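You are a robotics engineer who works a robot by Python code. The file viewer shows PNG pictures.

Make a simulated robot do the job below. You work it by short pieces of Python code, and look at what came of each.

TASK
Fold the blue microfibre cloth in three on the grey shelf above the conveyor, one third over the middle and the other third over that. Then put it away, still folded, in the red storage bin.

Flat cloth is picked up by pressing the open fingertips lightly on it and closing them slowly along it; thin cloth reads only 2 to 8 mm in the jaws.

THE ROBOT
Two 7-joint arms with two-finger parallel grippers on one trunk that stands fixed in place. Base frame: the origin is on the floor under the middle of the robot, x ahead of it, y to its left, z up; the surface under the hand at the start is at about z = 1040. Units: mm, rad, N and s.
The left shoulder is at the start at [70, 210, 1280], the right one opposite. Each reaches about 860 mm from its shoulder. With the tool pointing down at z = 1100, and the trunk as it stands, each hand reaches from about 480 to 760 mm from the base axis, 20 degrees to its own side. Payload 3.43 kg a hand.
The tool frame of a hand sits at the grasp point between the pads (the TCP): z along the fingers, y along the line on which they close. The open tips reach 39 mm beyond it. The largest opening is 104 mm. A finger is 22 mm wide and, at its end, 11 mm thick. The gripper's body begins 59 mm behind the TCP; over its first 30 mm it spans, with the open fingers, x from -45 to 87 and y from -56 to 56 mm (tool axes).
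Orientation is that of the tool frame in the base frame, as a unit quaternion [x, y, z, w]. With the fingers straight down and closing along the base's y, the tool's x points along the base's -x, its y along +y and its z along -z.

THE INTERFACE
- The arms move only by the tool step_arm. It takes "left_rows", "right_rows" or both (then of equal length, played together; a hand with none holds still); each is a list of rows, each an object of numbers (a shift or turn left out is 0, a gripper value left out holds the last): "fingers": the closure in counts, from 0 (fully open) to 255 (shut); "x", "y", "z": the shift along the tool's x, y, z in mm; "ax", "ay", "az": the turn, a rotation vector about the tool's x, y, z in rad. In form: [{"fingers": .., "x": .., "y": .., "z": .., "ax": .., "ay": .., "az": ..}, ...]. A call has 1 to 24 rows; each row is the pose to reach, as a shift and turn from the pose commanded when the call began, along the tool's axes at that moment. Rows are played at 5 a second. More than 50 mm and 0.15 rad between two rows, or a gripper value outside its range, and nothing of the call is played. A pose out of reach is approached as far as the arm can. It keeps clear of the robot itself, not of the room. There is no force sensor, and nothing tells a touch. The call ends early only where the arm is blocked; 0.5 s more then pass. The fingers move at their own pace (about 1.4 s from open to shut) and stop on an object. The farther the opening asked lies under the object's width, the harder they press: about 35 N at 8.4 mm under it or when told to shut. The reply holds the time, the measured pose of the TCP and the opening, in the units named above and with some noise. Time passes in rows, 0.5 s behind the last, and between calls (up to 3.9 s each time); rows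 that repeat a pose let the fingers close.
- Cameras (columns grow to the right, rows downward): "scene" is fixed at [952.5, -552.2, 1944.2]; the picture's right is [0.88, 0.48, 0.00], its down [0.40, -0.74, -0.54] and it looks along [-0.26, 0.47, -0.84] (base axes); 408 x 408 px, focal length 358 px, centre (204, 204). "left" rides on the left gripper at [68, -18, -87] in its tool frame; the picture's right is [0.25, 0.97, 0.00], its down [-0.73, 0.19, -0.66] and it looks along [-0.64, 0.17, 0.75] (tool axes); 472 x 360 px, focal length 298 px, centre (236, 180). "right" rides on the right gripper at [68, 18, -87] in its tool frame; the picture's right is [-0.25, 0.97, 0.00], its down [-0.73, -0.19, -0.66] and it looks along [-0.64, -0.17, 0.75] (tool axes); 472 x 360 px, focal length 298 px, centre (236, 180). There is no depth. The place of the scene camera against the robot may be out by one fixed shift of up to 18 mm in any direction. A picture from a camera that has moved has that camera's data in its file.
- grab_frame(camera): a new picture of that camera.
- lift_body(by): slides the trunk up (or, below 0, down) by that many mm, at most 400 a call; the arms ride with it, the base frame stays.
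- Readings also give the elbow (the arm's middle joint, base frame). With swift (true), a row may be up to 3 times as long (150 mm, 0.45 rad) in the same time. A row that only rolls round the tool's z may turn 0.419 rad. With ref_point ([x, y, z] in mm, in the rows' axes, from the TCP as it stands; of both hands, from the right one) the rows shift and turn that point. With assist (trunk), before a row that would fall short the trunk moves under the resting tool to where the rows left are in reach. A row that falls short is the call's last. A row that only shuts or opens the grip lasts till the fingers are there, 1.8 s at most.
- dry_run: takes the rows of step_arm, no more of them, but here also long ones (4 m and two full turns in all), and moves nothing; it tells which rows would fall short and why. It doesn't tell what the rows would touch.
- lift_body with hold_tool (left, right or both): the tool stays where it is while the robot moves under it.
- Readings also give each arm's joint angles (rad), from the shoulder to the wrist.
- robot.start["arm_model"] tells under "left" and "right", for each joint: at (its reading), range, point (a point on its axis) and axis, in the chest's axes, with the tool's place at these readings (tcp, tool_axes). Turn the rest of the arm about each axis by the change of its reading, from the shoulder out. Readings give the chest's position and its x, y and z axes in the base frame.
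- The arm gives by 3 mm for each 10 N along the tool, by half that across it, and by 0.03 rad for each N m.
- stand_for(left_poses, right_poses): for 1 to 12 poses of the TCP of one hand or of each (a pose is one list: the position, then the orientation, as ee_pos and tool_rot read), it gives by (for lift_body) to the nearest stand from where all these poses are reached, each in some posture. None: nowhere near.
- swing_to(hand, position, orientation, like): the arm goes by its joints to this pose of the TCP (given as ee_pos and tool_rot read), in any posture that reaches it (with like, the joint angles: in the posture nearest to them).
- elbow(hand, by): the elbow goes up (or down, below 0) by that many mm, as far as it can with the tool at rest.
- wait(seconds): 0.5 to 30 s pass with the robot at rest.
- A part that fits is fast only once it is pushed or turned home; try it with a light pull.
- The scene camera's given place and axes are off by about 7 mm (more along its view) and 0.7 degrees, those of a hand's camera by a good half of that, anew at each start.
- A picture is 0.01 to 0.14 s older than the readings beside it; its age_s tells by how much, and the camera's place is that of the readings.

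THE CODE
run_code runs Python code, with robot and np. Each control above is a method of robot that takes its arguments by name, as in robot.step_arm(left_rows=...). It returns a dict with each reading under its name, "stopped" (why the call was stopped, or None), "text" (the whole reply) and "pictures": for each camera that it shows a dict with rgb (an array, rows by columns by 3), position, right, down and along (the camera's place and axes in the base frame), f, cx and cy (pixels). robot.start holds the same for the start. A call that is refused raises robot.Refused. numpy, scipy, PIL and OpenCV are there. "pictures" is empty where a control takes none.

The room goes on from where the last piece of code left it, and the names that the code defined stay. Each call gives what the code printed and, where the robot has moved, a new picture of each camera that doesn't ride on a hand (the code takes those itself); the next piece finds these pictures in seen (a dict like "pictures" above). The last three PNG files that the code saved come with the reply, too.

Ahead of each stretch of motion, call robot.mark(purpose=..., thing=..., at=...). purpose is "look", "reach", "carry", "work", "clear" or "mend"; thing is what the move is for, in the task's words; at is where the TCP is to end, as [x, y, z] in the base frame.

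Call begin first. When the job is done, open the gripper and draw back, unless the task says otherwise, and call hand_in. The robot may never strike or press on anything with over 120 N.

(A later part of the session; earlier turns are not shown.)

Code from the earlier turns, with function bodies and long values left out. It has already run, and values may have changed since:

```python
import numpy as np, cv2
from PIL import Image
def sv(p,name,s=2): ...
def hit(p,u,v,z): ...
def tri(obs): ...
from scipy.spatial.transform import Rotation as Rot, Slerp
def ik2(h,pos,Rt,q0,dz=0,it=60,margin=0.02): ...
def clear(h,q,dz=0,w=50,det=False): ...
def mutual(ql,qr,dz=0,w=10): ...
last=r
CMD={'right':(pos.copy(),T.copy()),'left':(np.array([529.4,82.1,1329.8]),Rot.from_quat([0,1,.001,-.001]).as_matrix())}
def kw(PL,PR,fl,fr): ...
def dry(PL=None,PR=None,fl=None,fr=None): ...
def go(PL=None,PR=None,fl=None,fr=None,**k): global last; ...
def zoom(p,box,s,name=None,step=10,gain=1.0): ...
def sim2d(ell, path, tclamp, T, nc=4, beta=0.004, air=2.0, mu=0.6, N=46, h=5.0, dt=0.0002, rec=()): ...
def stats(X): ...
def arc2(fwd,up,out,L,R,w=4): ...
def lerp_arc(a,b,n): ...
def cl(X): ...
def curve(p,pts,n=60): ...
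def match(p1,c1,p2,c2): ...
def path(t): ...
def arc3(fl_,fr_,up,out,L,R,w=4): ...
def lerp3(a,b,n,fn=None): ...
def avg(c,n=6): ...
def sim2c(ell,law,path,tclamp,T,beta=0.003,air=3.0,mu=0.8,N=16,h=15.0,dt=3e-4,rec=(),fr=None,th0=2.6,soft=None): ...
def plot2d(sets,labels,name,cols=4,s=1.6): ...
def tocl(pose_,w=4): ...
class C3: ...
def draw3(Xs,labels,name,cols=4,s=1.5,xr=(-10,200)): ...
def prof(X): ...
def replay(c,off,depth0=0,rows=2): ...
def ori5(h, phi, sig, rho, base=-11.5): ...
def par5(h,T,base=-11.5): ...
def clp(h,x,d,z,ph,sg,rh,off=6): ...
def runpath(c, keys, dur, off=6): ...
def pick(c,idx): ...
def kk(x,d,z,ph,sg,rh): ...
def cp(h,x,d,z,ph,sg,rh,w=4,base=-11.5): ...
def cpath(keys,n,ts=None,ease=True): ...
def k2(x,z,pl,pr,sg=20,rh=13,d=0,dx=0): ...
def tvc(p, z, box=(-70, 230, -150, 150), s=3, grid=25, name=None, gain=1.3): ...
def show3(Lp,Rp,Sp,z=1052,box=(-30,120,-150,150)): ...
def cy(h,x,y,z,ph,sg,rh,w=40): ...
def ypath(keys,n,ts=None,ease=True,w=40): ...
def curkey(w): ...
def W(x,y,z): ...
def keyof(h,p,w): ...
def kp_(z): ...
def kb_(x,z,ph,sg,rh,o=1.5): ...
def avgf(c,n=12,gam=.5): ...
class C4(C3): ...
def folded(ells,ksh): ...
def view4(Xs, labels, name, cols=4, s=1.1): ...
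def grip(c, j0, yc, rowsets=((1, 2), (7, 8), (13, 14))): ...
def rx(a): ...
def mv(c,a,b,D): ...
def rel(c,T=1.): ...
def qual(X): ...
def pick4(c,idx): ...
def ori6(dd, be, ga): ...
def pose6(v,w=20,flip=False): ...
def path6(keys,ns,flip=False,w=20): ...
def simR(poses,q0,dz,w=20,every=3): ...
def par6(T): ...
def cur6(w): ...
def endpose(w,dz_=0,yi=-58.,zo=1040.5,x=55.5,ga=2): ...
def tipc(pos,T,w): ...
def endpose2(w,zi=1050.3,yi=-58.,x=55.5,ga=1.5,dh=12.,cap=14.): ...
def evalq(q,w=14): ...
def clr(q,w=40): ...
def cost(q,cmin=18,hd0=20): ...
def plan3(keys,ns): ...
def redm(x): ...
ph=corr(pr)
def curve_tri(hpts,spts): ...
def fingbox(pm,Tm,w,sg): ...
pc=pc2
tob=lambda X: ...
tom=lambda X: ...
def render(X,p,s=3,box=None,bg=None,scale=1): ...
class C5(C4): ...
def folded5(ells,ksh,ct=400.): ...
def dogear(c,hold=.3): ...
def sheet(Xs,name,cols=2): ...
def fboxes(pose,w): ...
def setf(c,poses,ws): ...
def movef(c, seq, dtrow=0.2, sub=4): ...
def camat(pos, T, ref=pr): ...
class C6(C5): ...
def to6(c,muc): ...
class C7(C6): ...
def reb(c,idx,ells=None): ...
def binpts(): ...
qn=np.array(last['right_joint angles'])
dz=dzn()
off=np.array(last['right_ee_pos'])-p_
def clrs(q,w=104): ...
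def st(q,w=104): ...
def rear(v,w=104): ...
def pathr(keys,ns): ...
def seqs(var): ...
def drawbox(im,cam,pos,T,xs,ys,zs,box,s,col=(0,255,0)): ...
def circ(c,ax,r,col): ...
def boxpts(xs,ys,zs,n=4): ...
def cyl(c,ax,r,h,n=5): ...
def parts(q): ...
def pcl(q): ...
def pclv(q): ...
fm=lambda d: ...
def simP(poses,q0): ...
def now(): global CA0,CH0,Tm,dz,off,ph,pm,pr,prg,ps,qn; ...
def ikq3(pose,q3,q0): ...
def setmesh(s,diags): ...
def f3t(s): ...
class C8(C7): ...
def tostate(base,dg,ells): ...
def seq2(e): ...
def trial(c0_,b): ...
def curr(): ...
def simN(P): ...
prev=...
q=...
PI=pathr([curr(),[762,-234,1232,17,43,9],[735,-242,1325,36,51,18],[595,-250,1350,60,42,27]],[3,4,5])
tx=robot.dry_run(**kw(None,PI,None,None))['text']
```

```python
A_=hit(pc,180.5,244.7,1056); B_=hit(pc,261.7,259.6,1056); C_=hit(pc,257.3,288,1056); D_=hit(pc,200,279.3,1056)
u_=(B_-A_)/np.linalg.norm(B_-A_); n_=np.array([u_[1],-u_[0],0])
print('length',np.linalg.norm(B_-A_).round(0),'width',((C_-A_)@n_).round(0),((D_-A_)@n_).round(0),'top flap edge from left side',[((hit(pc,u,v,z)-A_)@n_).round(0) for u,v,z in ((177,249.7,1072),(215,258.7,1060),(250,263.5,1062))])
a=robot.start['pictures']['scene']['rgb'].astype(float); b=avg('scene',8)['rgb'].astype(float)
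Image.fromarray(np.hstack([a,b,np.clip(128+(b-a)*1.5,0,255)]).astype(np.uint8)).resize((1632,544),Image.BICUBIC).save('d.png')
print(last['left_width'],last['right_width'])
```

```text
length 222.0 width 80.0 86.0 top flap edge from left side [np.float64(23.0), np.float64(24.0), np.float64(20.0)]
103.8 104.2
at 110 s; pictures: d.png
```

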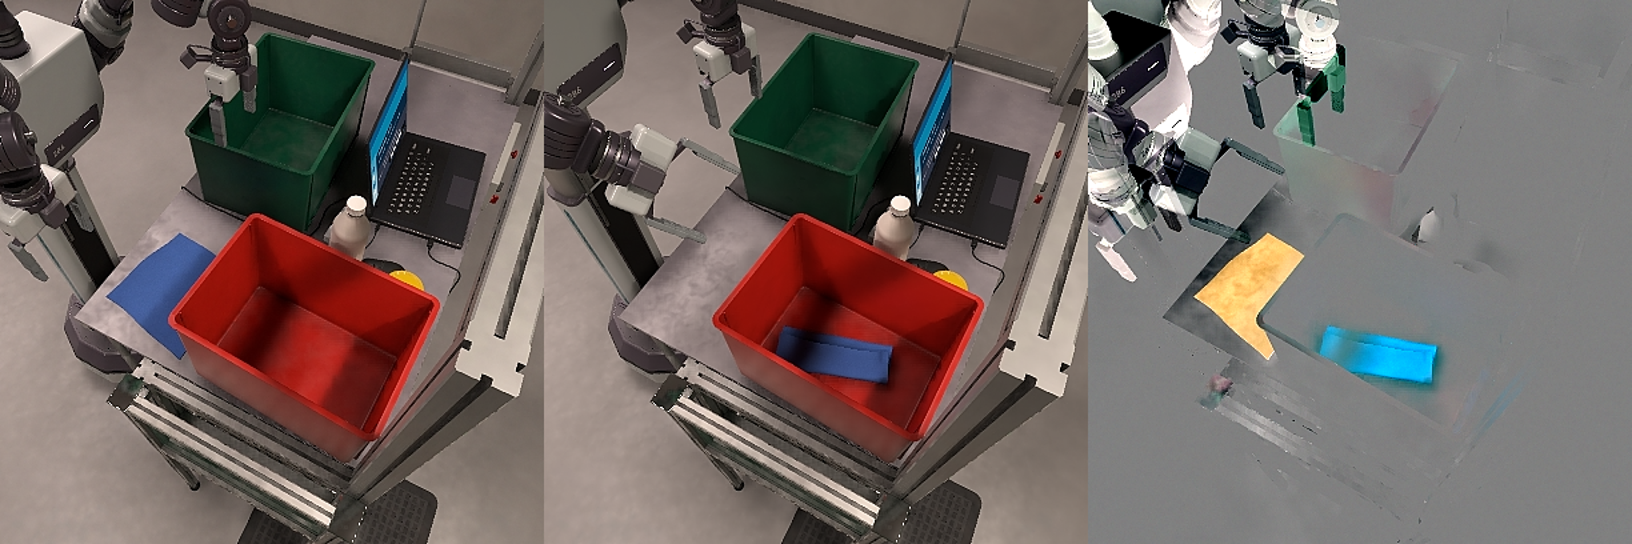

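Request:
hand_in()

```text
Handed in.
```

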